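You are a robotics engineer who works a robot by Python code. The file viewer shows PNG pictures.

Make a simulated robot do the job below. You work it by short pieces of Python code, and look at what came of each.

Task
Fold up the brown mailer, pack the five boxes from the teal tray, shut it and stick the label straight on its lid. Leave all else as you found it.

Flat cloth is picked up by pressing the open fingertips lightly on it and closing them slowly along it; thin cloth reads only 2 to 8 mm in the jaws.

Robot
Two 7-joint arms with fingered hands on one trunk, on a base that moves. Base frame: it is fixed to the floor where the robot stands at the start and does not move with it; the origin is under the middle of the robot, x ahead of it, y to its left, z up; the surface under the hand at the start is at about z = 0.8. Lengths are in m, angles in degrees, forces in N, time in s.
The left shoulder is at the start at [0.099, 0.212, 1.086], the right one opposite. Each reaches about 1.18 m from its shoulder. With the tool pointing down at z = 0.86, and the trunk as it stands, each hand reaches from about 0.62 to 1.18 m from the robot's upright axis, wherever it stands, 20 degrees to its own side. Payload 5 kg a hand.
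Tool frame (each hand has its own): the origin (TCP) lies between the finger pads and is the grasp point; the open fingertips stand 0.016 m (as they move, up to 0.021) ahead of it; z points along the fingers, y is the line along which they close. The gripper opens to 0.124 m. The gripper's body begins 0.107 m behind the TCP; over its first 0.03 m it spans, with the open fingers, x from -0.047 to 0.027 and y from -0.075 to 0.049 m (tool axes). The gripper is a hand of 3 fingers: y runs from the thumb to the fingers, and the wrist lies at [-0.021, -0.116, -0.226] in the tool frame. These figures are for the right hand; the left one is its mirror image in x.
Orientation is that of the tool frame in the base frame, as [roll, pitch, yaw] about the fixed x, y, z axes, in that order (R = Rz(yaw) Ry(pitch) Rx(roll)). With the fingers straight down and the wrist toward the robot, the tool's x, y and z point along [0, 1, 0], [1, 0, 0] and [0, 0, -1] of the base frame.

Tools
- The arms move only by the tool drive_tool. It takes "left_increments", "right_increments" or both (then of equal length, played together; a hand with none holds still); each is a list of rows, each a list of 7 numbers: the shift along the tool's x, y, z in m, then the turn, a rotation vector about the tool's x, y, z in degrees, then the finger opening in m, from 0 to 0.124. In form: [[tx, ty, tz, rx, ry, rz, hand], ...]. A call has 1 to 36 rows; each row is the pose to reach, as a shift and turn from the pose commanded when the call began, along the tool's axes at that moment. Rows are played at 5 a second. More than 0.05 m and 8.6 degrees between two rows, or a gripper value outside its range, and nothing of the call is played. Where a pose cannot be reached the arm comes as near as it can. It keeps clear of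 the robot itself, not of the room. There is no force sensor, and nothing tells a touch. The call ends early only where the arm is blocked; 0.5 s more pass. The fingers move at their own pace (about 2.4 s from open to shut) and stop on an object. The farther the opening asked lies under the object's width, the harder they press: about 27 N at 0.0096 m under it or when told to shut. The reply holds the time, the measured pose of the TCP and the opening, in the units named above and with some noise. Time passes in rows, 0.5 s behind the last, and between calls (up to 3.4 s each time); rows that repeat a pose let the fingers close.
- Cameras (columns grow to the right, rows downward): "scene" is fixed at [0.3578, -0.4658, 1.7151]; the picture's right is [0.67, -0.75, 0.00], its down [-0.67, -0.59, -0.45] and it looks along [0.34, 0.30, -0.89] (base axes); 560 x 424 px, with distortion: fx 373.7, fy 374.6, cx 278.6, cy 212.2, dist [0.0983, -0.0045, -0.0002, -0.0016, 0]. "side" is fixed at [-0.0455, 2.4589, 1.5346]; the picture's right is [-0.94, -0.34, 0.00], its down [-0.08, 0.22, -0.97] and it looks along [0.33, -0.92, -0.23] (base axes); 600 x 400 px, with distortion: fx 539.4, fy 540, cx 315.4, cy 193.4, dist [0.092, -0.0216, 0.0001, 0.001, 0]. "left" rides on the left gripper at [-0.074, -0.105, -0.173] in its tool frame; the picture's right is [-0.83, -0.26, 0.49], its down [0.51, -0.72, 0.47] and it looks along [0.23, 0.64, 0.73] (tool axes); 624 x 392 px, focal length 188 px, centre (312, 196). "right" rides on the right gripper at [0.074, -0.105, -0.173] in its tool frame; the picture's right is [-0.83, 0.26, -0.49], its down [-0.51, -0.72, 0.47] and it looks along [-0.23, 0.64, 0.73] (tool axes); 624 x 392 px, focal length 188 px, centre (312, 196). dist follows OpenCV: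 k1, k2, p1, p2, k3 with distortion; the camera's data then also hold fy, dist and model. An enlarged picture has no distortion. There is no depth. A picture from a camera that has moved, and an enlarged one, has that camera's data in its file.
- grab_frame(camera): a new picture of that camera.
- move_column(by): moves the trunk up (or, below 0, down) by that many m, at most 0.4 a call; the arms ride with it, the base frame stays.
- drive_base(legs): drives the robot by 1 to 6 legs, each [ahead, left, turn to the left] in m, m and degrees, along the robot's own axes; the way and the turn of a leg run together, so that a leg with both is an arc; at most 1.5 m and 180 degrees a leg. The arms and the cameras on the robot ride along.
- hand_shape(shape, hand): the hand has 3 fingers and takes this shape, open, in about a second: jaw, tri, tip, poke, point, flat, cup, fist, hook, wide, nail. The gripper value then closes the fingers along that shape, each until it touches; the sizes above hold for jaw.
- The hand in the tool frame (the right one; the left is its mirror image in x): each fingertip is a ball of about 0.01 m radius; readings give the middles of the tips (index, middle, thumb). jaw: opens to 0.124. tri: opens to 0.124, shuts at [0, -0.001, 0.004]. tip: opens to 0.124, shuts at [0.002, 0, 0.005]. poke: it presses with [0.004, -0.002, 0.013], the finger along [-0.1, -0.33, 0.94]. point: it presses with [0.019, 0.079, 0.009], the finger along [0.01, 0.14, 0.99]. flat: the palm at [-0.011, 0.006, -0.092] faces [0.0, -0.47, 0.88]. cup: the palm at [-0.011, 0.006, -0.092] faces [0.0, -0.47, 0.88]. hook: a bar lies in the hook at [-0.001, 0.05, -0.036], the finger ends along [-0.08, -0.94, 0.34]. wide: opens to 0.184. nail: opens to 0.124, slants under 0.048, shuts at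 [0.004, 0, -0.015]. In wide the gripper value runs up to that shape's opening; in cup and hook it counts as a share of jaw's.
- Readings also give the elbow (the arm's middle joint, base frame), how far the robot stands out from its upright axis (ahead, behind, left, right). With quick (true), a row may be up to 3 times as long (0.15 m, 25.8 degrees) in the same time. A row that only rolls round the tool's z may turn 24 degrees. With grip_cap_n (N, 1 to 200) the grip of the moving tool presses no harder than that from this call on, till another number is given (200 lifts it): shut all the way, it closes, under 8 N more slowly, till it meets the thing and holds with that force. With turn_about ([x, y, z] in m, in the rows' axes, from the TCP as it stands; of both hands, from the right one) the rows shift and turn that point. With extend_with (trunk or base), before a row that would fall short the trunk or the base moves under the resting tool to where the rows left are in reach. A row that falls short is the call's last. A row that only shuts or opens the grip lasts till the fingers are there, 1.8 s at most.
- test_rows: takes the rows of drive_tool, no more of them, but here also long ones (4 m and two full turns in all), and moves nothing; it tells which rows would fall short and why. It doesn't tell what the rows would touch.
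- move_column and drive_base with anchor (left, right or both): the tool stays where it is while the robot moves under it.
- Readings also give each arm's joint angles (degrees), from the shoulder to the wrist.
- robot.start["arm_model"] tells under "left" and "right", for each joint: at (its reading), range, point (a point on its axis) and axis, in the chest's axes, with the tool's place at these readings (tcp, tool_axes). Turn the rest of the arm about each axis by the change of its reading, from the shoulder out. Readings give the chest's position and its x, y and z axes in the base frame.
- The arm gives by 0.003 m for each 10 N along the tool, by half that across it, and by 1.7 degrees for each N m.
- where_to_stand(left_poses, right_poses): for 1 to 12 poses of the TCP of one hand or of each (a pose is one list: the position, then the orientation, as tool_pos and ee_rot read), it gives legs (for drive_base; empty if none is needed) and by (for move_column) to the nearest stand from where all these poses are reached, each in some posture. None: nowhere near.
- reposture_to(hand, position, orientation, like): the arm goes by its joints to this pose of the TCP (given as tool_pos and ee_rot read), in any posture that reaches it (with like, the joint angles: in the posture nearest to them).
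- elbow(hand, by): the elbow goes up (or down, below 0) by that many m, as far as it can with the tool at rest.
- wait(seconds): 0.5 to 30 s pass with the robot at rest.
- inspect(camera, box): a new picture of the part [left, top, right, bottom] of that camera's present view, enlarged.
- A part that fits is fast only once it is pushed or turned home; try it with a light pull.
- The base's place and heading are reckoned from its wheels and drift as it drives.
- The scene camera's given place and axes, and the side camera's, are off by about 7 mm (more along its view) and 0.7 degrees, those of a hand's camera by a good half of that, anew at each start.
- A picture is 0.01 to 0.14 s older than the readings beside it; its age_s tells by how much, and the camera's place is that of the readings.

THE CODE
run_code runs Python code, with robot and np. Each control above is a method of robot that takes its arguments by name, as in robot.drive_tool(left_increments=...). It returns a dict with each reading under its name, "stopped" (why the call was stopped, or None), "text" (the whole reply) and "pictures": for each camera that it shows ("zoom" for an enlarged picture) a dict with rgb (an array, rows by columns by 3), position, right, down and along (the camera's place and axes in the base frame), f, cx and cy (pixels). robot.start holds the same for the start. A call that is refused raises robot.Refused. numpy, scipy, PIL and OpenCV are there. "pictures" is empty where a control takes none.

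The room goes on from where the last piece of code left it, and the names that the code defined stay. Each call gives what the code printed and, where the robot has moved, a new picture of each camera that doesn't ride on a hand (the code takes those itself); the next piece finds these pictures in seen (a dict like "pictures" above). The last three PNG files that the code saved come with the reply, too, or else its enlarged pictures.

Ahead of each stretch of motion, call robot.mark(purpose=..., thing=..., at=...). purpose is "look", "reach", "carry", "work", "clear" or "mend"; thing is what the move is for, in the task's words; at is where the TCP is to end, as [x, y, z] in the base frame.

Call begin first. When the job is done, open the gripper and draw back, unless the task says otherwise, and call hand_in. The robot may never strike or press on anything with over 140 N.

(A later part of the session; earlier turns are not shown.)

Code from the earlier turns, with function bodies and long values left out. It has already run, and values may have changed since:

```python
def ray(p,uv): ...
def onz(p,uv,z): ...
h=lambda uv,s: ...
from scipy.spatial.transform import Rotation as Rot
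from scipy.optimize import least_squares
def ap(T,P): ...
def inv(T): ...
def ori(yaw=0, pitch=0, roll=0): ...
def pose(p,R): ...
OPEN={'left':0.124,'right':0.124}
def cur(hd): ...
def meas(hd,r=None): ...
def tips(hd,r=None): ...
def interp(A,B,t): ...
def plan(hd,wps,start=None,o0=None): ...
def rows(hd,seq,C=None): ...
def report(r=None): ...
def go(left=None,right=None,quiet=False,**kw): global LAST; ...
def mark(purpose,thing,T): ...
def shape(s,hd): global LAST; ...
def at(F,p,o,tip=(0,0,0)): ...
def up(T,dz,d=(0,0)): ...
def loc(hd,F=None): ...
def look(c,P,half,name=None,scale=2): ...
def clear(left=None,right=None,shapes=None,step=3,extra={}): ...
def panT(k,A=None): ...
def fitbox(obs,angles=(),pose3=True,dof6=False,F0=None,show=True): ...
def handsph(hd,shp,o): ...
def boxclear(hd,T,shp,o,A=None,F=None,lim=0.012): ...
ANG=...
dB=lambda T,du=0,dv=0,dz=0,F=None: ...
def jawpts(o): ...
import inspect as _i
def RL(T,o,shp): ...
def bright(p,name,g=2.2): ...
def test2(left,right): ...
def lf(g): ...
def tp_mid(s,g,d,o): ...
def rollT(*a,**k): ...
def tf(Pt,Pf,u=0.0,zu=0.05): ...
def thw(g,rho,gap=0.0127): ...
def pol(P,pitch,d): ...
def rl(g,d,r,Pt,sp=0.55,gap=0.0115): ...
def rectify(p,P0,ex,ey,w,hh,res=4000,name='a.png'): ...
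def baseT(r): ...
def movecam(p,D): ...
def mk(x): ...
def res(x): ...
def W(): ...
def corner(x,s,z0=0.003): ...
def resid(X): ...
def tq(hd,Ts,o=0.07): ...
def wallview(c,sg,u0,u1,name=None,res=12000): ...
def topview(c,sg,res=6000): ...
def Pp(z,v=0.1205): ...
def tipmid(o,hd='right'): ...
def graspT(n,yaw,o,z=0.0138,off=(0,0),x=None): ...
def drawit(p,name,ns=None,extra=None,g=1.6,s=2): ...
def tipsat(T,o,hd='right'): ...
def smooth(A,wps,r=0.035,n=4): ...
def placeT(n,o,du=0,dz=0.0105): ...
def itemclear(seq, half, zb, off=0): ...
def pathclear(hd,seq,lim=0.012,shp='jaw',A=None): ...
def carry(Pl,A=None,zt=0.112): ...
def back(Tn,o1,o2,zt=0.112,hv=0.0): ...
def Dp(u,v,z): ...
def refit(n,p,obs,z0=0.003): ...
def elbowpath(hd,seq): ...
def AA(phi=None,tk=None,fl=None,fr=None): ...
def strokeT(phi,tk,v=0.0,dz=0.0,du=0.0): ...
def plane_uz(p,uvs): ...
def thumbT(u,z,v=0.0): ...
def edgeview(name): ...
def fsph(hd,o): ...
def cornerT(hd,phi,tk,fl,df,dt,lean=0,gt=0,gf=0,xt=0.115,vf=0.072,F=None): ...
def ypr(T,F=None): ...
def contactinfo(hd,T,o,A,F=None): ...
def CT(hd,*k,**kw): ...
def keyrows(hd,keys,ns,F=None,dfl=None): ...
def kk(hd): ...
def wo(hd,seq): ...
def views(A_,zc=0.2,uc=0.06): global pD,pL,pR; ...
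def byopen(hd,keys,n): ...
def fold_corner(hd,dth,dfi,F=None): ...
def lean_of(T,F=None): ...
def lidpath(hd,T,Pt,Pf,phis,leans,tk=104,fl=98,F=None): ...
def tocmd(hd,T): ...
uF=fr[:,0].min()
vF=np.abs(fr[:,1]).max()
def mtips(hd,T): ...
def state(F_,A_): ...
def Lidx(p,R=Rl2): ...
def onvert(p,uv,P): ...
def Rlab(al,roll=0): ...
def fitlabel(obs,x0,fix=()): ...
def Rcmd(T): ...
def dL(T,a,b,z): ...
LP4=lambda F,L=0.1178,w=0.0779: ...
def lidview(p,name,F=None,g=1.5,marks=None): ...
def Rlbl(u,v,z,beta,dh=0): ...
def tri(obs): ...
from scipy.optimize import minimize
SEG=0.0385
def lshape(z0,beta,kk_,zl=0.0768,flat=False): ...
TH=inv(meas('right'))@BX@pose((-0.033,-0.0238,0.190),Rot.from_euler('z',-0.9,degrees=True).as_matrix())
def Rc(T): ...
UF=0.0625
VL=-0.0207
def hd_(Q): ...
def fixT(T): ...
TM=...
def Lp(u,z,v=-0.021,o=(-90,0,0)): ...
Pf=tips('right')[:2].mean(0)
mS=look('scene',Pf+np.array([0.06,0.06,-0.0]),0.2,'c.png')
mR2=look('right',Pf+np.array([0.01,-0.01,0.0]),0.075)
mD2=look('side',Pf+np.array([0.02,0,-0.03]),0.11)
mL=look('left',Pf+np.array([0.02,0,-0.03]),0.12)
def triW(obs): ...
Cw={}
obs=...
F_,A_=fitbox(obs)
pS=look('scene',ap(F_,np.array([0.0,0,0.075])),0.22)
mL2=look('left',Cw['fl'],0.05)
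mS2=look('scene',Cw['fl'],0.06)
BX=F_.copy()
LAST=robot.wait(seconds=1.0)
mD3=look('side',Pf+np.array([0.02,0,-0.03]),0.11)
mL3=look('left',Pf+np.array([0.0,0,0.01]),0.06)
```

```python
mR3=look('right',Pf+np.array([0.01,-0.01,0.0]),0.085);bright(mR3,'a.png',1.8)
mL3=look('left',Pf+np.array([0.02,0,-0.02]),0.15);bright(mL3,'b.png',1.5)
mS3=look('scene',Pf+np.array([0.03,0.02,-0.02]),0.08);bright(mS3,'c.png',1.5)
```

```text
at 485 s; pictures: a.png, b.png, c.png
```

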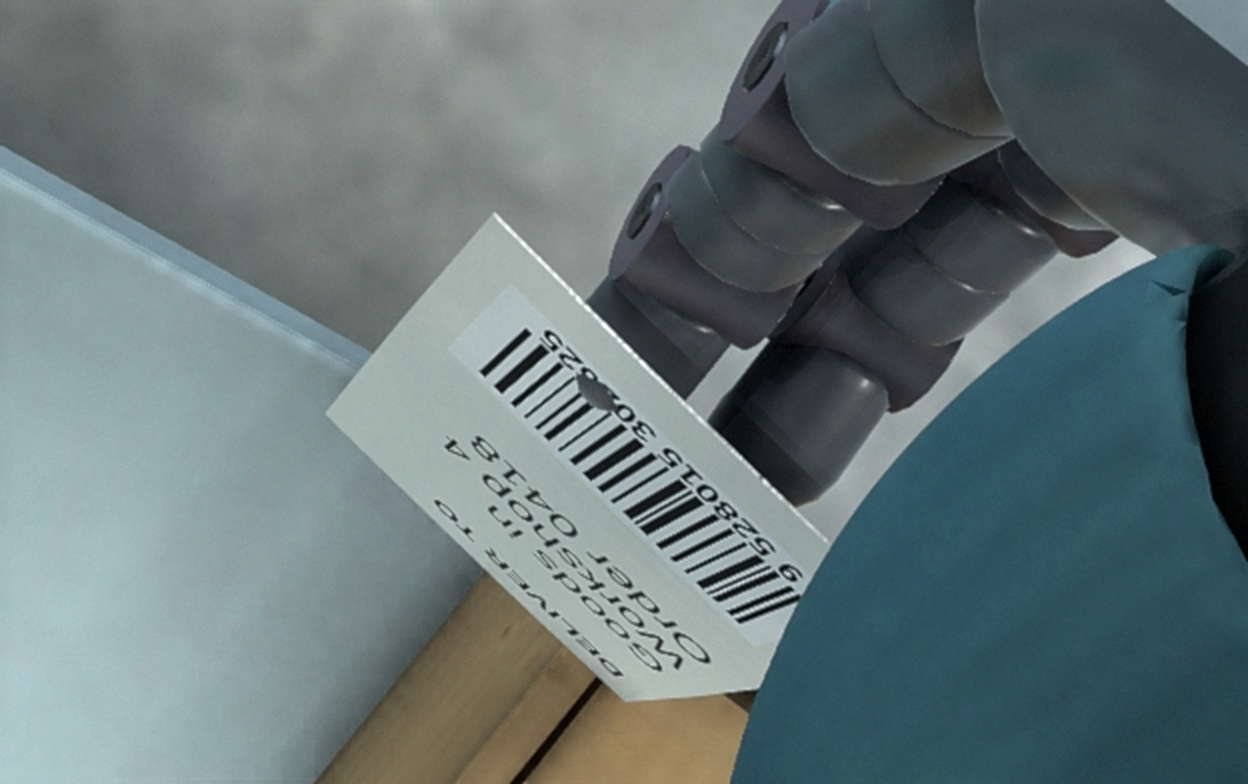

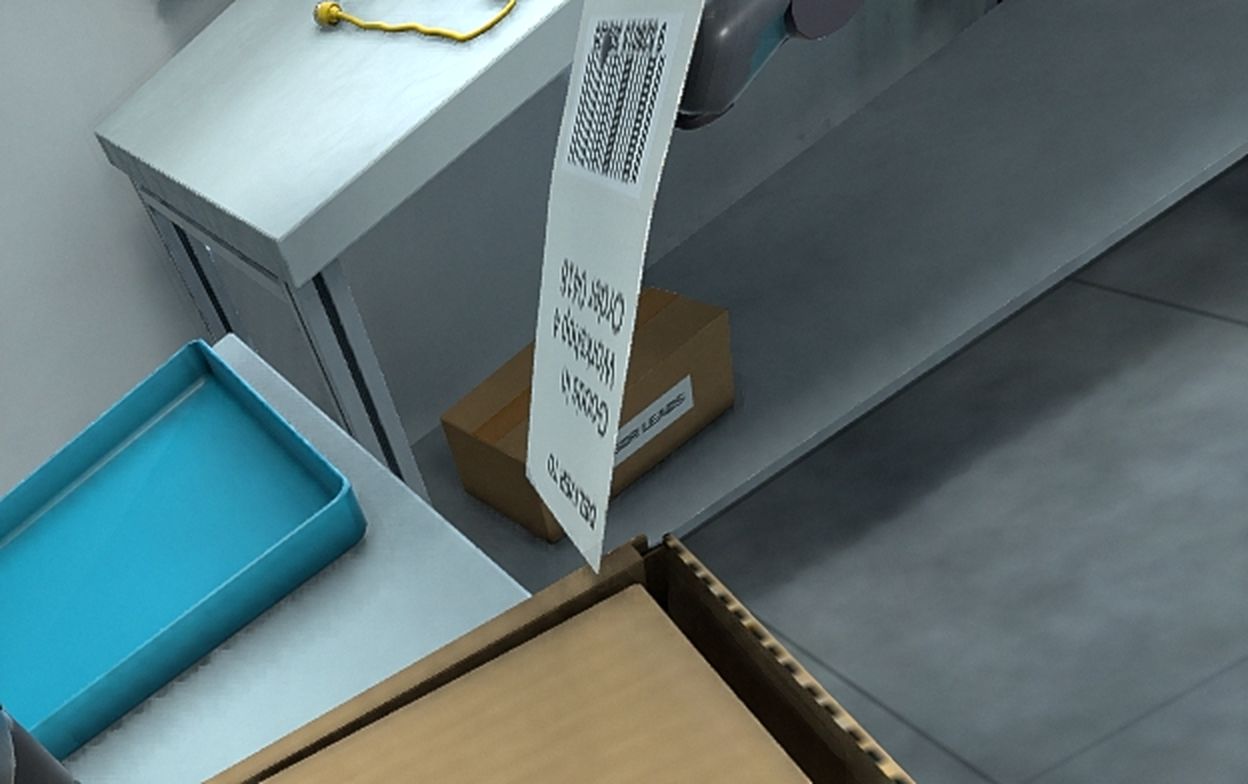

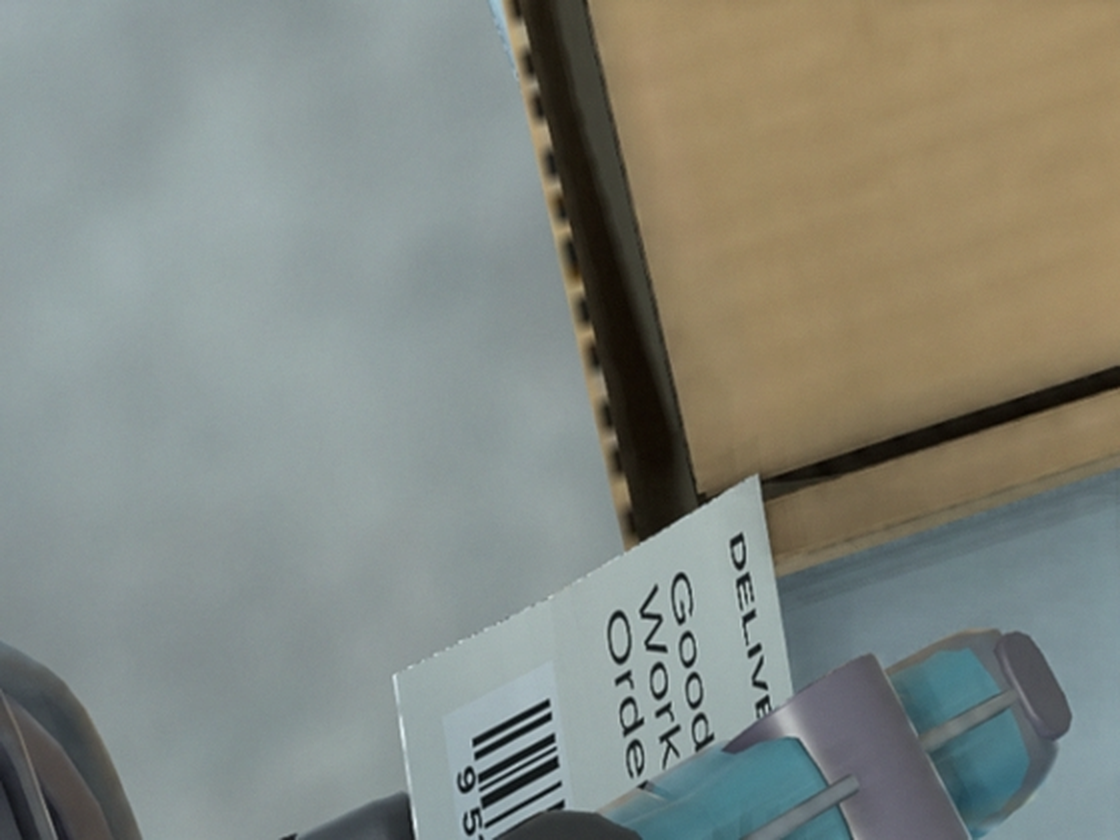

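```python
LL,LW=0.1155,0.076
def lpt(F,t,a,b):
    s=a*LL;P=np.zeros(3);ang=0
    for i in range(3):
        d=min(max(s-i*LL/3,0),LL/3);ang+=(0,t[0],t[1])[i];P+=d*np.array([np.cos(ang),0,-np.sin(ang)])
    P[1]=b*LW;return ap(F,P)
def fitlabel3(obs,F0,t0=(0.1,0.03)):
    def mk(x): return F0@pose(x[:3],Rot.from_rotvec(x[3:6]).as_matrix())
    def res(x):
        F=mk(x);r=[]
        for (a,b),p,uv in obs:
            P=lpt(F,x[6:8],a,b);d=ray(p,h([uv],2))[0];v=P-p['position'];r+=list((v-d*(v@d))*1000)
        return np.r_[r,(x[6:8]-np.array(t0))*10]
    s=least_squares(res,np.r_[np.zeros(6),t0]);F=mk(s.x);Fb=inv(BX)@F
    print('near edge',Fb[:3,3].round(4),'pitch,roll(about u),yaw',Rot.from_matrix(Fb[:3,:3]).as_euler('yxz',degrees=True).round(1),'hinges',np.degrees(s.x[6:]).round(1),'res',np.linalg.norm(s.fun[:3*len(obs)].reshape(-1,3),axis=1).round(1))
    print('  corners',[ap(inv(BX),lpt(F,s.x[6:],a,b)).round(4).tolist() for a,b in((0,.5),(0,-.5),(1,-.5),(1,.5))])
    return F,s.x[6:]
obs=[((0,.5),mD3,(543,120)),((0,.5),mS3,(393,675)),((0,-.5),mR3,(494,213)),((1,.5),mD3,(264,632)),((1,.5),mL3,(598,573)),((1,.5),mS3,(757,475)),((1,.5),mR3,(627,702)),((1,-.5),mD3,(553,660)),((1,-.5),mL3,(527,473)),((1,-.5),mR3,(325,414))]
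F0=pose((-0.04,-0.975,0.177),Rot.from_euler('y',57,degrees=True).as_matrix())
FL,tL=fitlabel3(obs,F0)
TH2=inv(meas('right'))@FL;print(TH2.round(4),TH.round(4))
print('tips in label frame',ap(inv(FL),tips('right')).round(4))
th,fs=jawpts(0.09);d=fs[0][3]-fs[0][2];d/=np.linalg.norm(d);th0,fs0=jawpts(0);d0=fs0[0][3]-fs0[0][2];d0/=np.linalg.norm(d0)
print('link vs label normal now',np.degrees(np.arccos(d@TH2[:3,2])),'at pinch',np.degrees(np.arccos(d0@TH[:3,2])))
```

```text
near edge [-0.1156 -0.1698  0.1779] pitch,roll(about u),yaw [60.1 10.9 -5.3] hinges [7.9 3.4] res [0.7 0.6 0.8 1.1 1.  0.6 1.3 0.8 0.7 0.8]
  corners [[-0.1121, -0.1326, 0.1851], [-0.119, -0.2069, 0.1708], [-0.0714, -0.1914, 0.0671], [-0.0645, -0.1171, 0.0814]]
[[-0.0544 -0.9572  0.2844  0.0001]
 [ 0.2219 -0.2893 -0.9312  0.0386]
 [ 0.9736  0.0124  0.2281 -0.0058]
 [ 0.      0.      0.      1.    ]] [[ 0.0255 -0.9997 -0.0035 -0.0026]
 [-0.082   0.0014 -0.9966  0.0018]
 [ 0.9963  0.0257 -0.0819 -0.0093]
 [ 0.      0.      0.      1.    ]]
tips in label frame [[ 0.0139 -0.0135 -0.0099]
 [ 0.0154  0.0101 -0.016 ]
 [-0.0116  0.0271  0.0903]]
link vs label normal now 50.14922454523856 at pinch 49.700296042136586
at 485 s; pictures: none, as the robot has not moved
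```

```python
TH=TH2.copy();oR=OPEN['right']
def zlid(u): return 0.0768-(0.086-u)*np.tan(np.radians(2.3))
def lshape(z0,beta,kk_=7.6):
    def pts(t):
        a=np.radians(beta)+np.r_[0,t[0],t[0]+t[1]];return np.c_[np.r_[0,np.cumsum(SEG*np.cos(a))],z0-np.r_[0,np.cumsum(SEG*np.sin(a))]]
    def E(t):
        P=pts(t);e=((P[1,1]+P[2,1])/2+(P[2,1]+P[3,1])/2)/SEG+0.5*kk_*(t@t)
        pen=np.minimum(P[2:,1]-zlid(UF-(P[3,0]-P[2:,0])),0)/SEG
        return e+20000*(pen@pen)
    t=minimize(E,[-0.5,-0.3],method='Nelder-Mead',options=dict(xatol=1e-5,fatol=1e-9)).x;return pts(t),np.degrees(t)
KP=[(0.168,35),(0.156,37),(0.148,40),(0.140,44),(0.132,49),(0.125,54),(0.119,59),(0.114,64),(0.111,68),(0.1098,70)];TP=[]
for z0,be in KP:
    P,t=lshape(z0,be);T=Rlbl(UF-P[-1,0],VL,z0,be);TP.append(T);print(z0,be,'near u',round(UF-P[-1,0],4),'heights',(P[1:,1]-zlid(UF-P[3,0]+P[1:,0])).round(4),t.round(0),ypr(T),boxclear('right',T,'jaw',oR,ANG,lim=0.012))
Tw=[dB(TP[-1],-0.025,0,0.0),dB(TP[-1],-0.04,0,0.03)]
print(robot.test_rows(right_increments=rows('right',[(T,oR) for T in TP+Tw]))['text'])
FI=np.array([-0.0167,0.1181,-0.0285]);FM=np.array([0.0147,0.1281,-0.0205]);FT=np.array([-0.0594,0.0654,-0.0562])
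def flatT(p,yaw=-105,pitch=0):
    """left flat hand: index tip centre at p (box frame), middle tip level with it on the sloping lid"""
    rs=np.linspace(-30,30,241);f=lambda r:(lambda d:d[2]-0.04*d[0])(ori(yaw,pitch,r)@(FM-FI));r=rs[np.argmin([abs(f(r)) for r in rs])]
    return at(BX,p,ori(yaw,pitch,r),FI)
for yaw,pit in((-90,0),(-105,0),(-105,8),(-120,0)):
    T=flatT((0.005,-0.018,zlid(0.005)+0.0105),yaw,pit);print(yaw,pit,ypr(T),ap(inv(BX)@T,np.array([FI,FM,FT,[0,0,0],[0,-0.116,-0.226]])).round(3).tolist())
    clear([(T,0.124)],[(TP[-1],oR)],shapes={'left':'flat'},step=1);print(robot.test_rows(left_increments=rows('left',[(up(T,0.03),0.03),(T,0.03)]))['text'][:60])
```

```text
0.168 35 near u -0.0218 heights [0.0722 0.0437 0.014 ] [10.  3.] [-141, -63, 15] {}
0.156 37 near u -0.02 heights [ 0.0591  0.03   -0.    ] [10.  2.] [-143, -61, 15] {}
0.148 40 near u -0.0276 heights [ 0.0498  0.0241 -0.    ] [-0. -3.] [-146, -59, 15] {}
0.14 44 near u -0.0322 heights [ 0.0401  0.0175 -0.    ] [-10.  -9.] [-149, -55, 14] {}
0.132 49 near u -0.0342 heights [ 0.03    0.0105 -0.    ] [-21. -14.] [-153, -51, 13] {}
0.125 54 near u -0.0339 heights [ 0.021   0.0042 -0.    ] [-31. -20.] [-155, -47, 12] {}
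0.119 59 near u -0.0325 heights [ 0.0132 -0.     -0.    ] [-41. -20.] [-157, -42, 11] {}
0.114 64 near u -0.031 heights [ 0.0066 -0.     -0.    ] [-56. -10.] [-159, -37, 10] {'lid': (11, (-16, 55, 5))}
0.111 68 near u -0.0289 heights [ 0.0025 -0.     -0.    ] [-67.  -4.] [-160, -34, 9] {'lid': (9, (-16, 55, 5))}
0.1098 70 near u -0.0276 heights [ 0.0009 -0.     -0.    ] [-71.  -1.] [-160, -32, 9] {'lid': (8, (-16, 55, 5))}
every row is in reach
right fingertips at the last pose, as now bent (base frame): [[0.389, -0.348, 0.924], [0.396, -0.326, 0.921], [0.481, -0.36, 0.983]]
-90 0 [-90, 0, 16] [[0.005, -0.018, 0.084], [0.037, -0.028, 0.085], [-0.044, 0.035, 0.098], [0.029, 0.1, 0.061], [-0.035, 0.216, 0.278]]
clear: {('left', 'table(hand)'): (0.074, 0), 'LR': (0.021, 0)} ik err 0.0001 {'left': [113, 49, -116, 105, -69, 30, 113], 'right': [108, 22, -99, 104, -94, 90, 77]}
every row is in reach
left fingertips at the last pose, as n
-105 0 [-105, 0, 16] [[0.005, -0.018, 0.084], [0.034, -0.036, 0.085], [-0.028, 0.046, 0.099], [0.059, 0.09, 0.061], [0.028, 0.218, 0.278]]
clear: {('left', 'table(hand)'): (0.074, 0), 'LR': (0.012, 0)} ik err 0.0 {'left': [106, 45, -106, 95, -59, 44, 91], 'right': [108, 22, -99, 104, -94, 90, 77]}
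every row is in reach
left fingertips at the last pose, as n
-105 8 [-105, 8, 14] [[0.005, -0.018, 0.084], [0.034, -0.036, 0.085], [-0.027, 0.047, 0.093], [0.057, 0.086, 0.044], [0.042, 0.24, 0.245]]
clear: {('left', 'table(hand)'): (0.074, 0), 'LR': (0.02, 0)} ik err 0.0 {'left': [101, 45, -102, 89, -49, 48, 83], 'right': [108, 22, -99, 104, -94, 90, 77]}
every row is in reach
left fingertips at the last pose, as n
-120 0 [-120, 0, 16] [[0.005, -0.018, 0.084], [0.028, -0.043, 0.085], [-0.011, 0.052, 0.099], [0.085, 0.072, 0.061], [0.089, 0.204, 0.278]]
clear: {('left', 'table(hand)'): (0.074, 0), 'LR': (0.003, 0)} ik err 0.0 {'left': [104, 39, -102, 84, -54, 58, 75], 'right': [108, 22, -99, 104, -94, 90, 77]}
every row is in reach
left fingertips at the last pose, as n
at 485 s; pictures: scene, side
```

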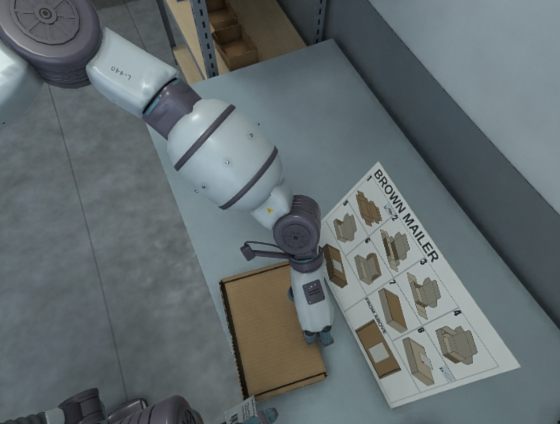

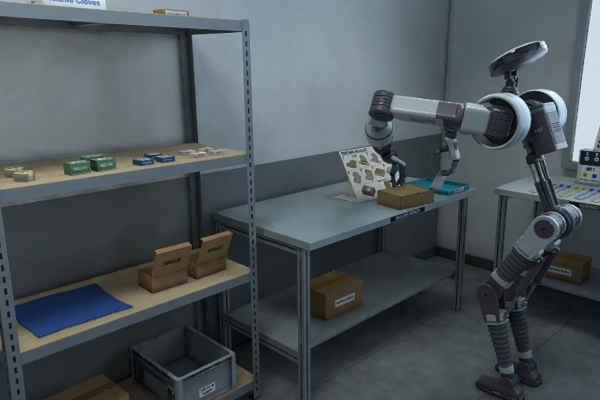

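```python
CL=cur('left');CR=cur('right')
TLs=flatT((0.005,0.08,0.135),-95,2)
SL=plan('left',smooth(CL,[(up(CL,0.03),0.03,0.012),(TLs,0.1,0.03,5)],0.02))
RO=np.array([0.001,0.0,-0.001])
Th=Rc(Rlbl(-0.0218,VL,0.170,35))
SR=plan('right',smooth(CR,[(up(interp(CR,Th,0.12),0.03),oR,0.014,4),(up(Th,0.012),oR,0.022,4),(Th,oR,0.008)],0.03))
SR=[(T,oR) for T,o in SR]
print(len(SL),len(SR),pathclear('left',SL[2:],A=ANG));clear(SL,SR,step=1)
print('label low',[round(float(min(ap(inv(BX),lpt(T@TH,(0.16,0.05),1,b))[2] for b in(-.5,.5))),3) for T,o in SR])
if test2(SL,SR):
    mark('mend','label',Th);go(SL,SR,quiet=True)
    shape('flat','left');report();print(LAST['right_fingertips'])
    Fh=meas('right')@TH;Pc=ap(Fh,np.array([0.055,0,-0.005]))
    lS8=look('scene',Pc,0.11,'a.png');lL8=look('left',Pc,0.12,'b.png');lD8=look('side',Pc,0.12);bright(lD8,'c.png',1.5)
```

```text
10 12 {}
clear: {('left', 'table(hand)'): (0.079, 0)} ik err 0.0 {'left': [88, 58, -76, 99, -71, 57, 100], 'right': [122, 16, -113, 121, -118, 90, 106]}
label low [0.072, 0.084, 0.094, 0.097, 0.097, 0.098, 0.099, 0.1, 0.102, 0.103, 0.096, 0.092]
every row is in reach
["left joints allow a turn about the tool's z of: [240.0, -40.0]", "right joints allow a turn about the tool's z of: [80.0, -100.0]"]
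[[-0.0151, 0.1128, -0.0233], [0.0149, 0.124, -0.0172], [-0.0603, 0.0641, -0.0565]] 0.119
left pos [ 0.1643 -0.6332  0.1079] err mm [-1.2  1.9 -0.2] rot err [-0.7  0.1  0.4] w 0.119 flat q [122, 55, -122, 99, -44, 40, 85] elb [-0.17 -0.26  0.52]
   tips [[0.1191, -0.7375, 0.1314], [0.1464, -0.7551, 0.1343], [0.0788, -0.6776, 0.1485]]
right pos [ 0.0936 -0.8309  0.2016] err mm [-2.3  0.1  0.4] rot err [ 0.2 -0.3  0.4] w 0.089 jaw q [113, 20, -104, 122, -124, 100, 100] elb [-0.01 -1.18  0.48]
   tips [[0.0765, -0.8519, 0.1533], [0.0784, -0.8297, 0.1474], [0.1187, -0.8187, 0.2502]]
t 489.3 stopped None
[[0.008, 0.0546, 0.0044], [-0.015, 0.054, 0.0057], [0.0004, -0.0559, 0.0038]]
at 489 s; pictures: scene, side, a.png, b.png, c.png
```

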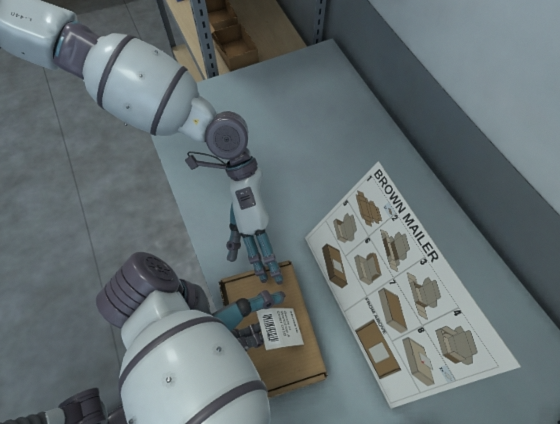

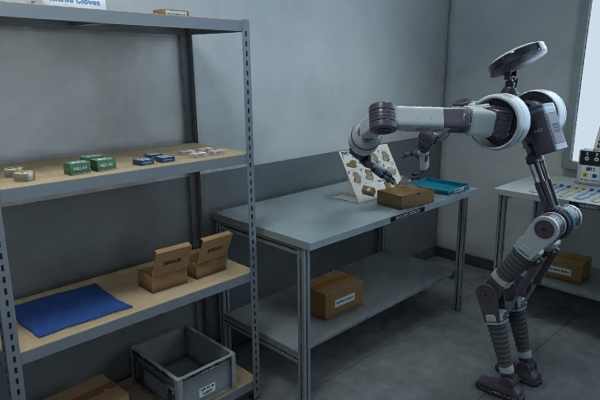

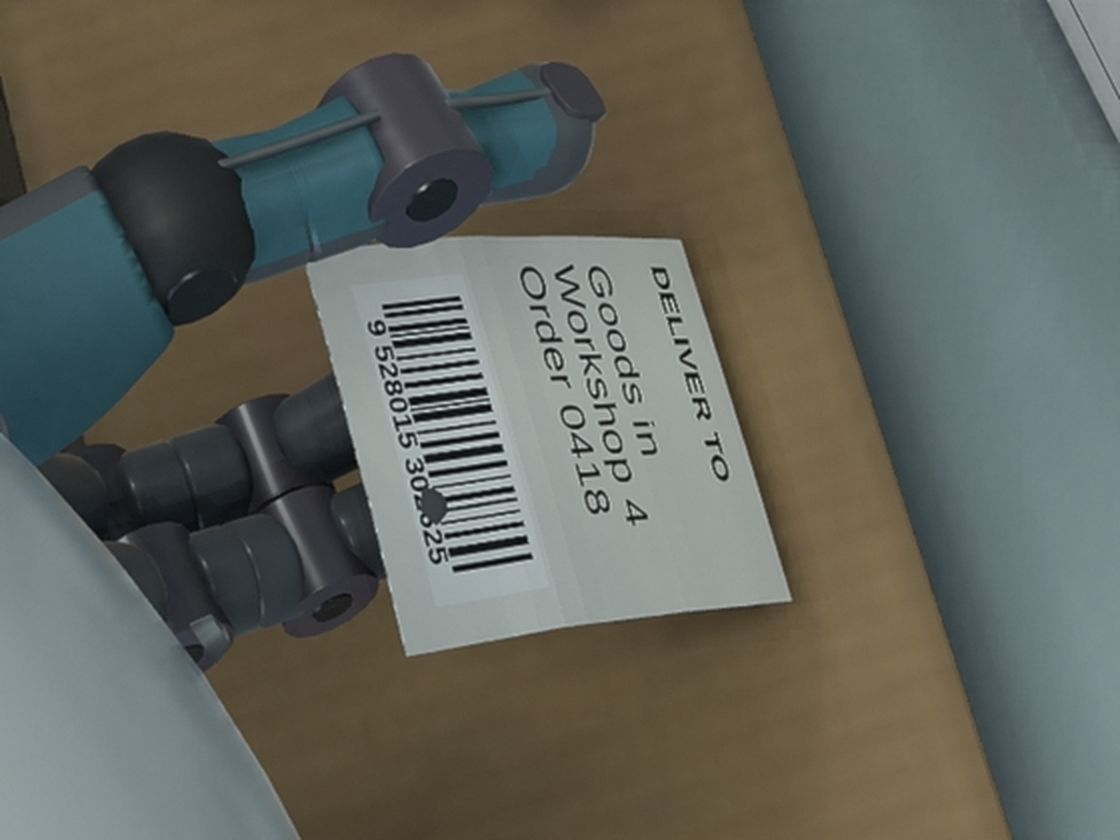

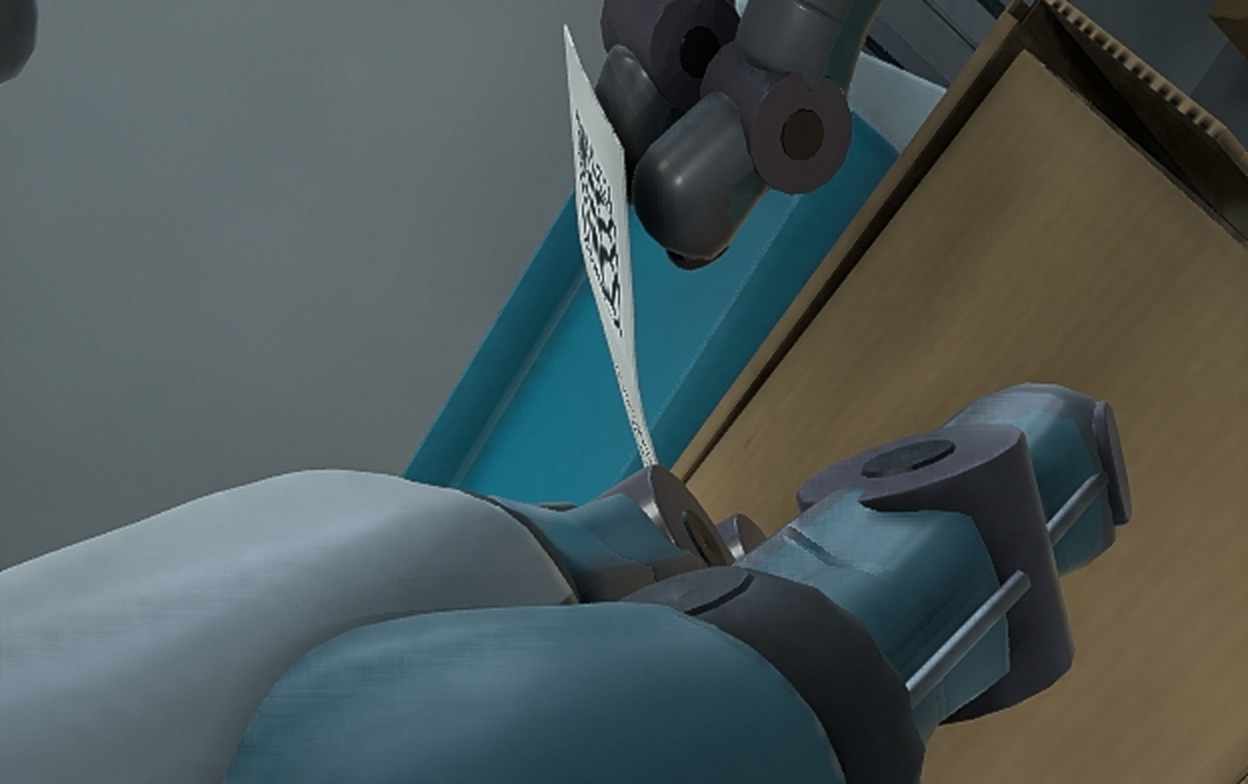

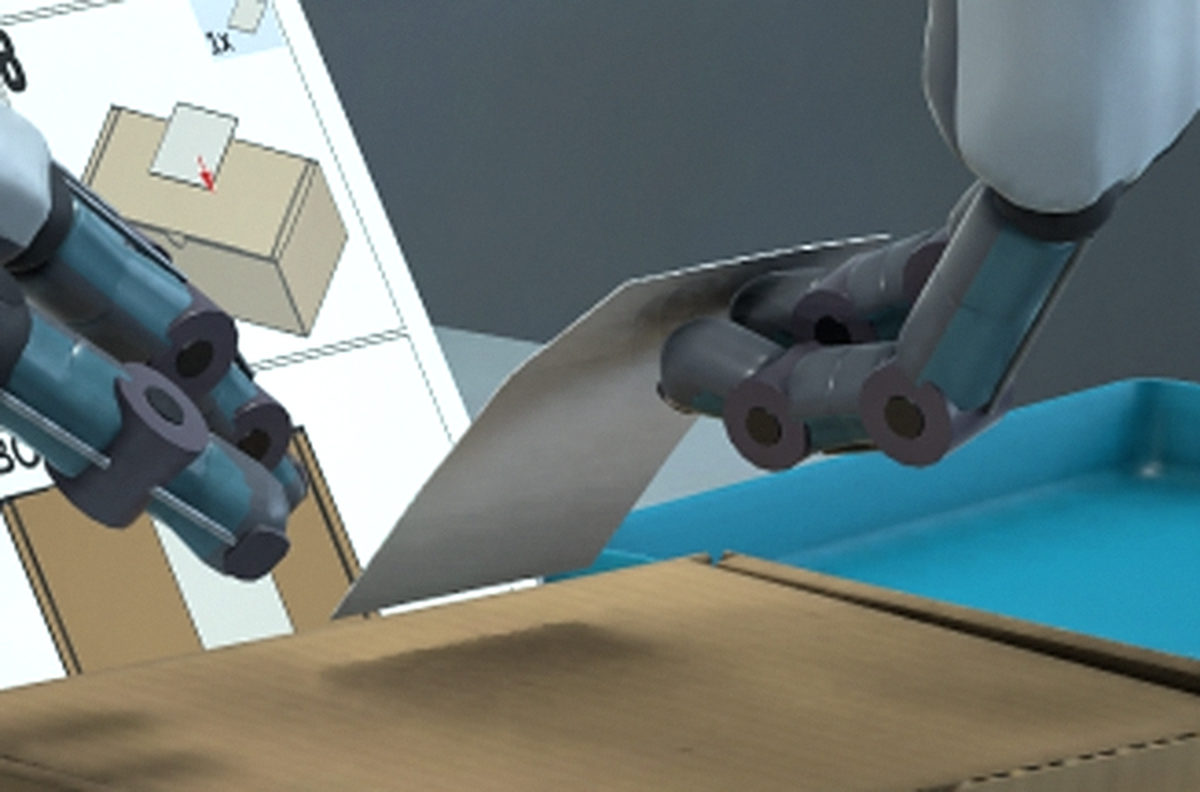

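```python
obs=[((0,.5),lS8,(306,264)),((0,-.5),lS8,(407,657)),((1,-.5),lS8,(792,601)),((1,.5),lS8,(681,239)),((0,.5),lD8,(630,281)),((0,-.5),lD8,(888,236)),((1,.5),lD8,(331,618)),((1,-.5),lD8,(590,569)),((0,-.5),lL8,(566,25)),((0,.5),lL8,(623,150))]
FL,tL=fitlabel3(obs,Fh,(0.18,0.05))
Fb=inv(BX)@Fh;print('expected',Fb[:3,3].round(4),Rot.from_matrix(Fb[:3,:3]).as_euler('yxz',degrees=True).round(1))
for a,b,z in(((681,239),(792,601),0.091),((744,0),(1010,840),0.077)):
    Q=ap(inv(BX),onz(lS8,h([a,b],2),z));print(Q.round(4).tolist(),hd_(Q),np.linalg.norm(Q[0]-Q[1]).round(4))
LAST=robot.wait(seconds=0.5);print(LAST['left_fingertips'],LAST['left_width'],LAST['right_fingertips'])
```

```text
near edge [-0.0214 -0.0212  0.1683] pitch,roll(about u),yaw [34.4 -0.   0.2] hinges [14.8  6.3] res [1.5 1.2 0.4 0.6 0.3 0.8 1.  0.6 0.5 0.5]
  corners [[-0.0216, 0.0168, 0.1683], [-0.0213, -0.0592, 0.1684], [0.0574, -0.059, 0.0857], [0.0572, 0.017, 0.0857]]
expected [-0.023  -0.0207  0.1693] [34.8  0.2  0.2]
[[0.0568, 0.0165, 0.091], [0.057, -0.0592, 0.091]] 0.14 0.0757
[[0.0869, 0.0656, 0.077], [0.0863, -0.1131, 0.077]] -0.2 0.1787
[[-0.0159, 0.1188, -0.0297], [0.0137, 0.1316, -0.0235], [-0.0525, 0.0686, -0.0589]] 0.0002 [[0.0084, 0.0551, 0.005], [-0.015, 0.054, 0.0057], [0.0004, -0.0559, 0.0038]]
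at 490 s; pictures: scene, side
```

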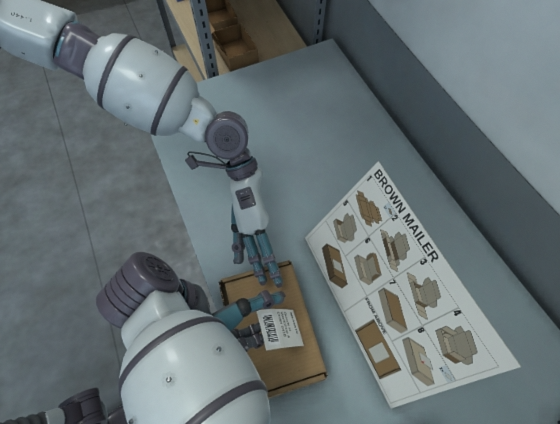

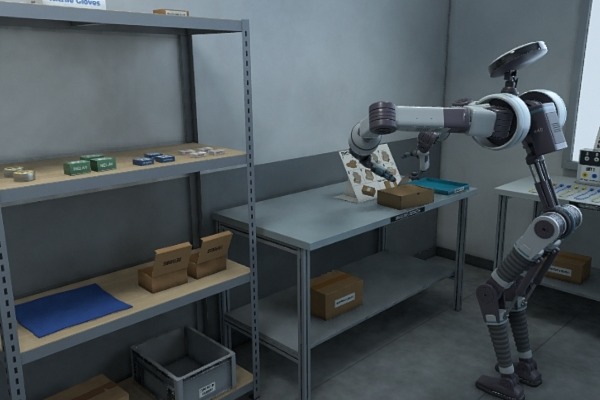

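```python
TH=inv(meas('right'))@FL
RO=np.array([0.0015,0.0,-0.0005])
def Rc(T): return pose(T[:3,3]+RO,T[:3,:3]@Rot.from_rotvec(T[:3,:3].T@np.radians([-0.15,0.3,-0.4])).as_matrix())
KP=[(0.164,35,-0.0175),(0.159,35.5,-0.016),(0.154,37,-0.0215),(0.148,40,-0.027),(0.140,44,-0.032),(0.132,49,-0.034),(0.125,54,-0.034),(0.119,59,-0.0325),(0.114,64,-0.031),(0.111,68,-0.029),(0.1098,70,-0.0277)]
TP=[Rlbl(u,VL,z,be) for z,be,u in KP];SR=[(Rc(T),oR) for T in TP]
print(pathclear('right',SR,A=ANG));clear(None,SR,step=2)
mark('mend','label',TP[-1]);go(None,SR);print(LAST['right_fingertips'])
Fh=meas('right')@TH;Fb=inv(BX)@Fh;print('expected',Fb[:3,3].round(4),Rot.from_matrix(Fb[:3,:3]).as_euler('yxz',degrees=True).round(1))
Pc=ap(BX,np.array([0.01,-0.02,0.085]))
lS8=look('scene',Pc,0.11,'a.png');lR8=look('right',Pc,0.12,'b.png');lD8=look('side',Pc,0.12);bright(lD8,'c.png',1.5)
```

```text
{'lid': (10, (-16, 55, 5), 9)}
clear: {'LR': (0.043, 10)} ik err 0.0 {'left': [91, 58, -80, 99, -69, 55, 100], 'right': [113, 21, -105, 104, -89, 85, 77]}
["right joints allow a turn about the tool's z of: [130.0, -180.0]"]
left pos [ 0.1645 -0.6331  0.1077] err mm [-1.   1.9 -0.4] rot err [-0.7  0.   0.4] w 0.0002 flat q [121, 55, -122, 98, -44, 39, 85] elb [-0.17 -0.26  0.51]
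   tips [[0.1155, -0.7425, 0.1374], [0.1421, -0.7615, 0.1402], [0.0858, -0.6852, 0.1531]]
right pos [ 0.1031 -0.8314  0.1269] err mm [-1.9  0.4  0.7] rot err [ 0.5 -0.2  0.2] w 0.0895 jaw q [105, 22, -95, 104, -95, 93, 77] elb [-0.02 -1.21  0.43]
   tips [[0.0598, -0.8484, 0.0952], [0.0594, -0.8257, 0.0919], [0.152, -0.823, 0.1529]]
t 492.4 stopped None
[[0.0078, 0.0556, 0.0045], [-0.015, 0.054, 0.0057], [0.0004, -0.0559, 0.0038]]
expected [-0.0282 -0.0202  0.1101] [70.2  0.3 -0.2]
at 492 s; pictures: scene, side, a.png, b.png, c.png
```

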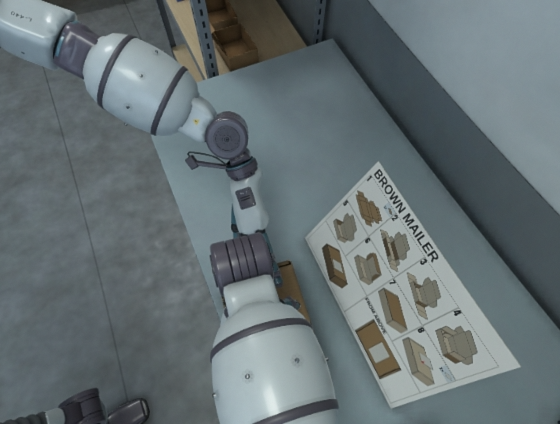

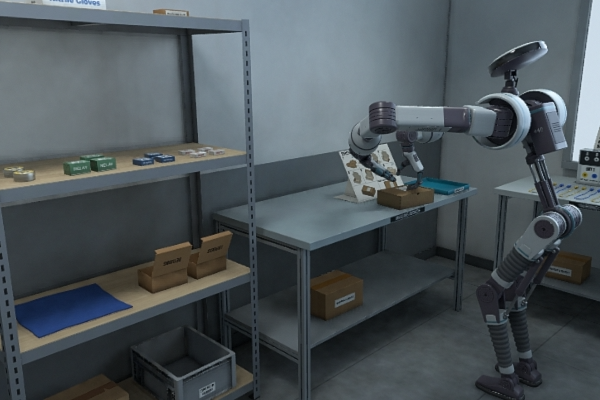

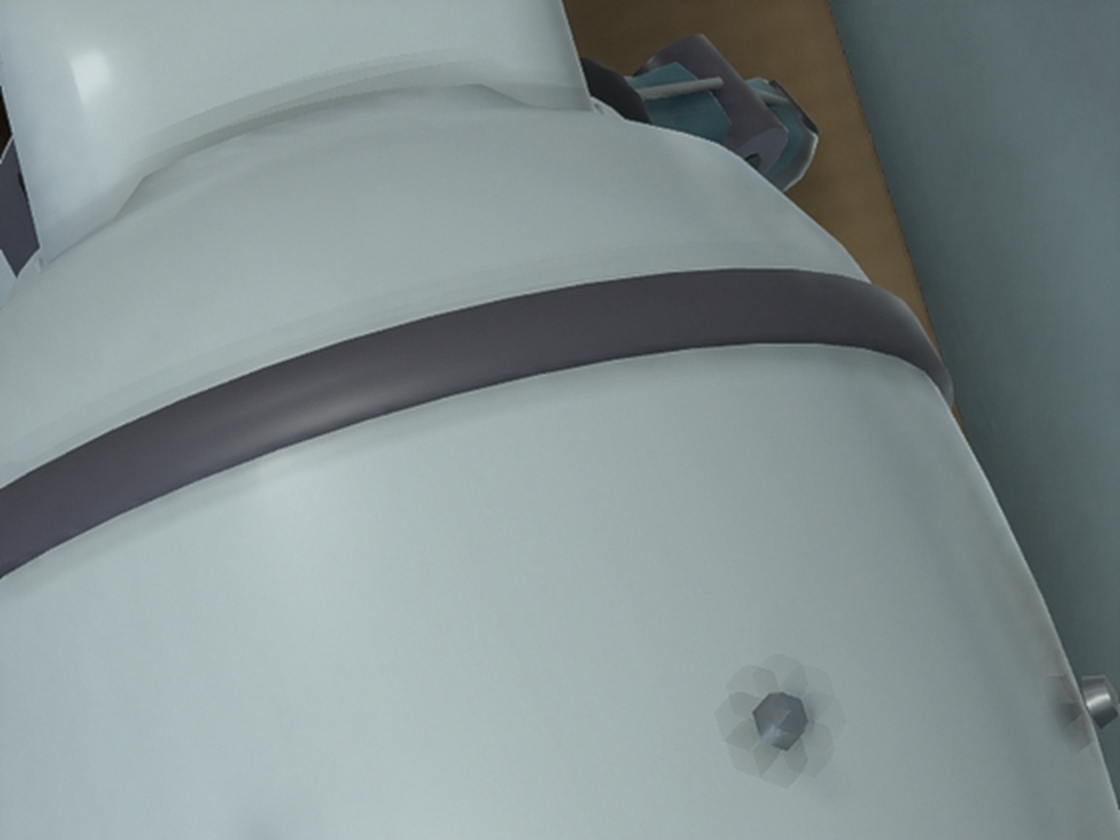

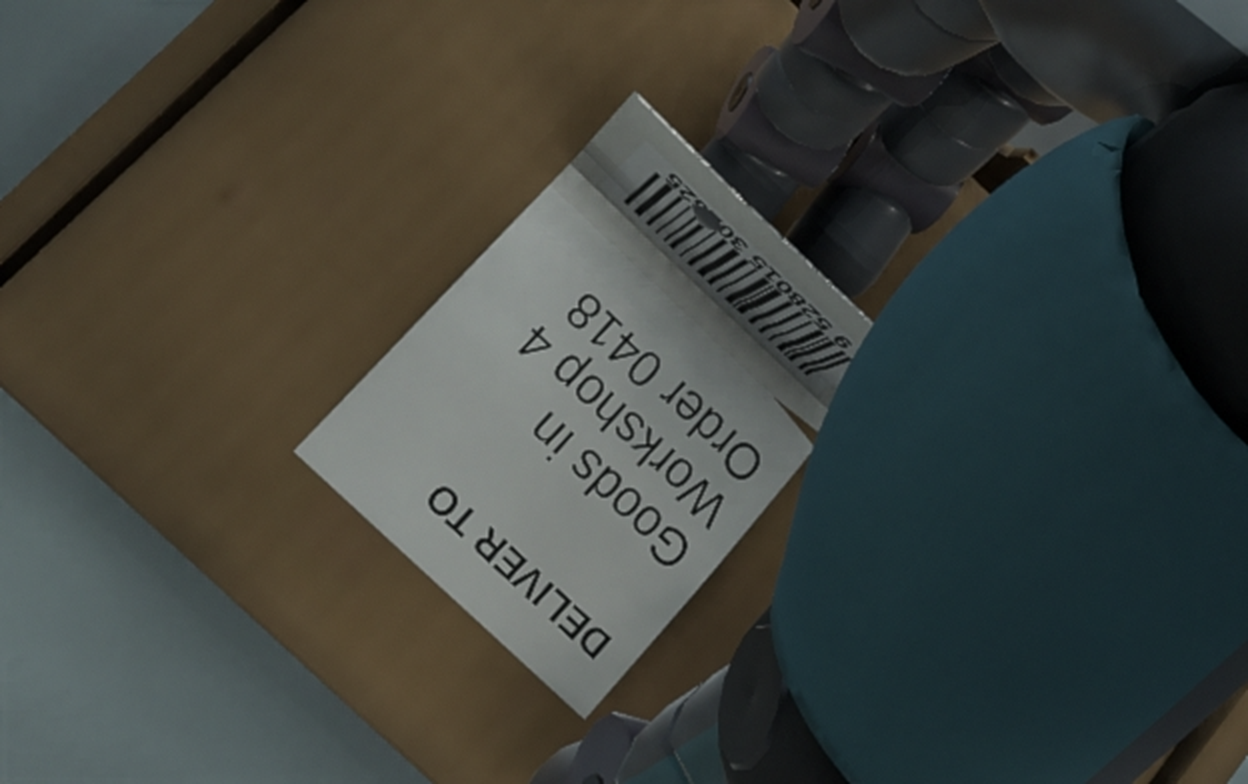

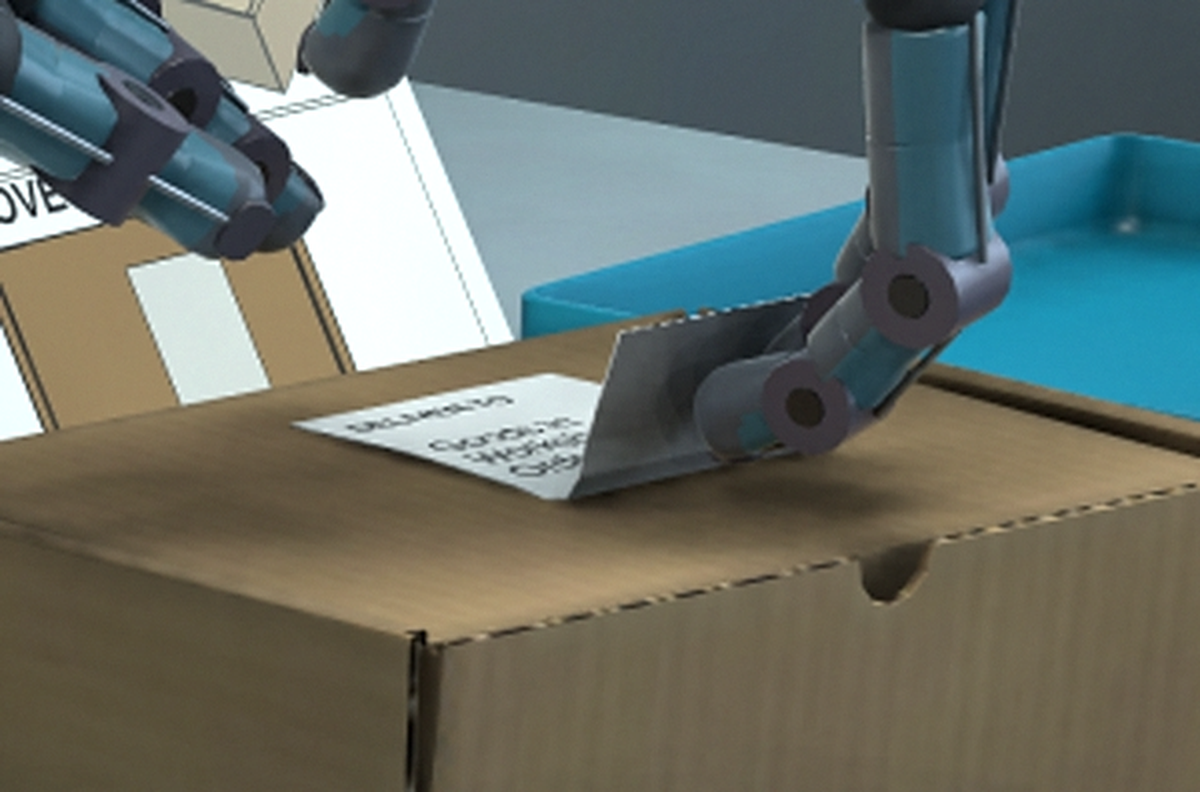

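```python
p=look('right',Pc,0.19);_=lidview(p,'a.png',g=2.0,marks=TM)
zz=zlid(0.06)
for a,b,z in(((293,451),(585,718),zz),((0,386),(430,784),0.077)):
    Q=ap(inv(BX),onz(lR8,h([b,a],2),z));print(Q.round(4).tolist(),hd_(Q),np.linalg.norm(Q[0]-Q[1]).round(4))
Q=ap(inv(BX),np.array([onz(lR8,h([(293,451)],2),zz)[0],onz(lR8,h([(555,178)],2),zlid(-0.005))[0]]));print(Q.round(4),np.degrees(np.arctan2(*(Q[0]-Q[1])[1::-1])))
print(tri([(lR8,(293,451)),(lD8,(554,373))]),tri([(lR8,(585,718)),(lD8,(290,423))]))
```

```text
[[0.0602, 0.0184, 0.0758], [0.0607, -0.058, 0.0758]] 0.39 0.0765
[[0.0875, 0.004, 0.077], [0.0871, -0.1051, 0.077]] -0.24 0.1091
[[ 0.0607 -0.058   0.0758]
 [-0.0119 -0.0584  0.0731]] 0.2694835885629897
(array([ 0.0603, -0.0585,  0.0753]), [0.7, 0.7]) (array([0.0599, 0.0182, 0.0757]), [0.4, 0.4])
at 492 s; pictures: a.png
```

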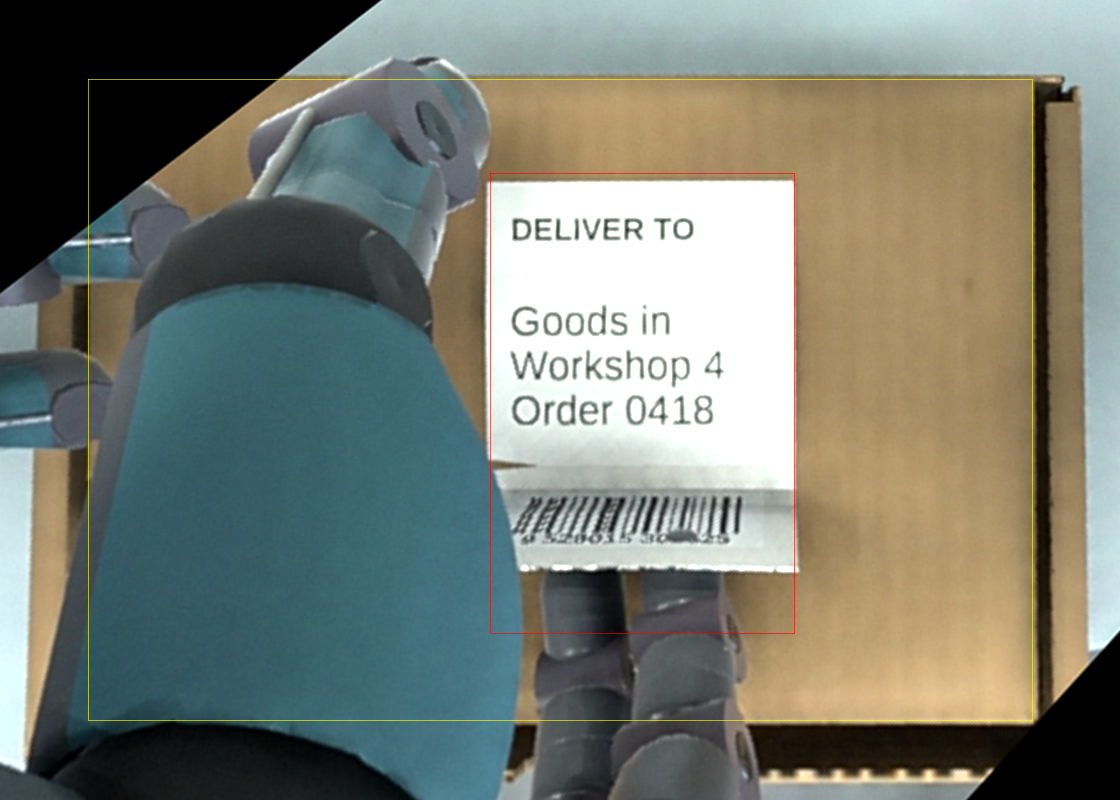

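```python
FI,FM,FT=[np.array(x) for x in LAST['left_fingertips']]
def Lf(u,v,dz,yaw=-95,pit=2): return up(flatT((u,v,zlid(u)+0.011+dz),yaw,pit),0.0003,(0.001,-0.002))
CL=cur('left')
SL=plan('left',smooth(CL,[(Lf(0.004,0.0,0.02),0.124,0.02),(Lf(0.003,-0.015,0.004),0.124,0.008),(Lf(0.003,-0.0135,-0.009),0.124,0.0035)],0.012))
print(len(SL));clear(SL,None,shapes={'left':'flat'},step=1)
Pl=np.array([lpt(Fh,(-1.22,0),a,b) for a in np.linspace(0,0.3,6) for b in np.linspace(-.5,.5,16)])
P_,R_=handsph('left','flat',0.124);print('to steep part',[round(float((np.linalg.norm(ap(T,P_)[:,None]-Pl[None],axis=2)-R_[:,None]).min()),3) for T,o in SL])
print(robot.test_rows(left_increments=rows('left',SL))['text'][:40])
mark('work','label',SL[-1][0]);go(SL,None)
print(loc('left').round(4).tolist(),LAST['left_fingertips'],LAST['right_fingertips'])
lR8=look('right',Pc,0.14,'b.png');lD8=look('side',Pc,0.12);bright(lD8,'c.png',1.5);_=lidview(look('right',Pc,0.19),'a.png',g=2.0,marks=TM)
```

```text
12
clear: {('left', 'table(hand)'): (0.064, 11), 'LR': (0.015, 4)} ik err 0.0 {'left': [84, 49, -78, 99, -79, 53, 109], 'right': [113, 21, -105, 104, -89, 85, 77]}
to steep part [0.056, 0.04, 0.027, 0.021, 0.018, 0.016, 0.014, 0.012, 0.011, 0.01, 0.01, 0.01]
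every row is in reach
left fingertips at
["left joints allow a turn about the tool's z of: [100.0, -40.0]"]
left pos [ 0.1499 -0.7275  0.0483] err mm [0.1 0.8 1.9] rot err [-1.2  0.4  0.3] w 0.0002 flat q [116, 45, -124, 98, -44, 31, 90] elb [-0.11 -0.32  0.5 ]
   tips [[0.1005, -0.8375, 0.0821], [0.1306, -0.8566, 0.0841], [0.0735, -0.7793, 0.0978]]
right pos [ 0.103  -0.8309  0.1267] err mm [-2.   0.9  0.5] rot err [ 0.4 -0.5  0.2] w 0.0892 jaw q [105, 22, -96, 104, -96, 92, 77] elb [-0.01 -1.21  0.43]
   tips [[0.0605, -0.8496, 0.0951], [0.0595, -0.8252, 0.0914], [0.1518, -0.8225, 0.153]]
t 495.3 stopped None
[[0.0036, -0.0149, 0.0821], [0.0361, -0.0296, 0.0841], [-0.0314, 0.0388, 0.0978]] [[-0.0168, 0.12, -0.0315], [0.0162, 0.132, -0.0252], [-0.0509, 0.0703, -0.0586]] [[0.0096, 0.0551, 0.0047], [-0.015, 0.054, 0.0057], [0.0004, -0.0559, 0.0038]]
at 495 s; pictures: scene, side, b.png, c.png, a.png
```

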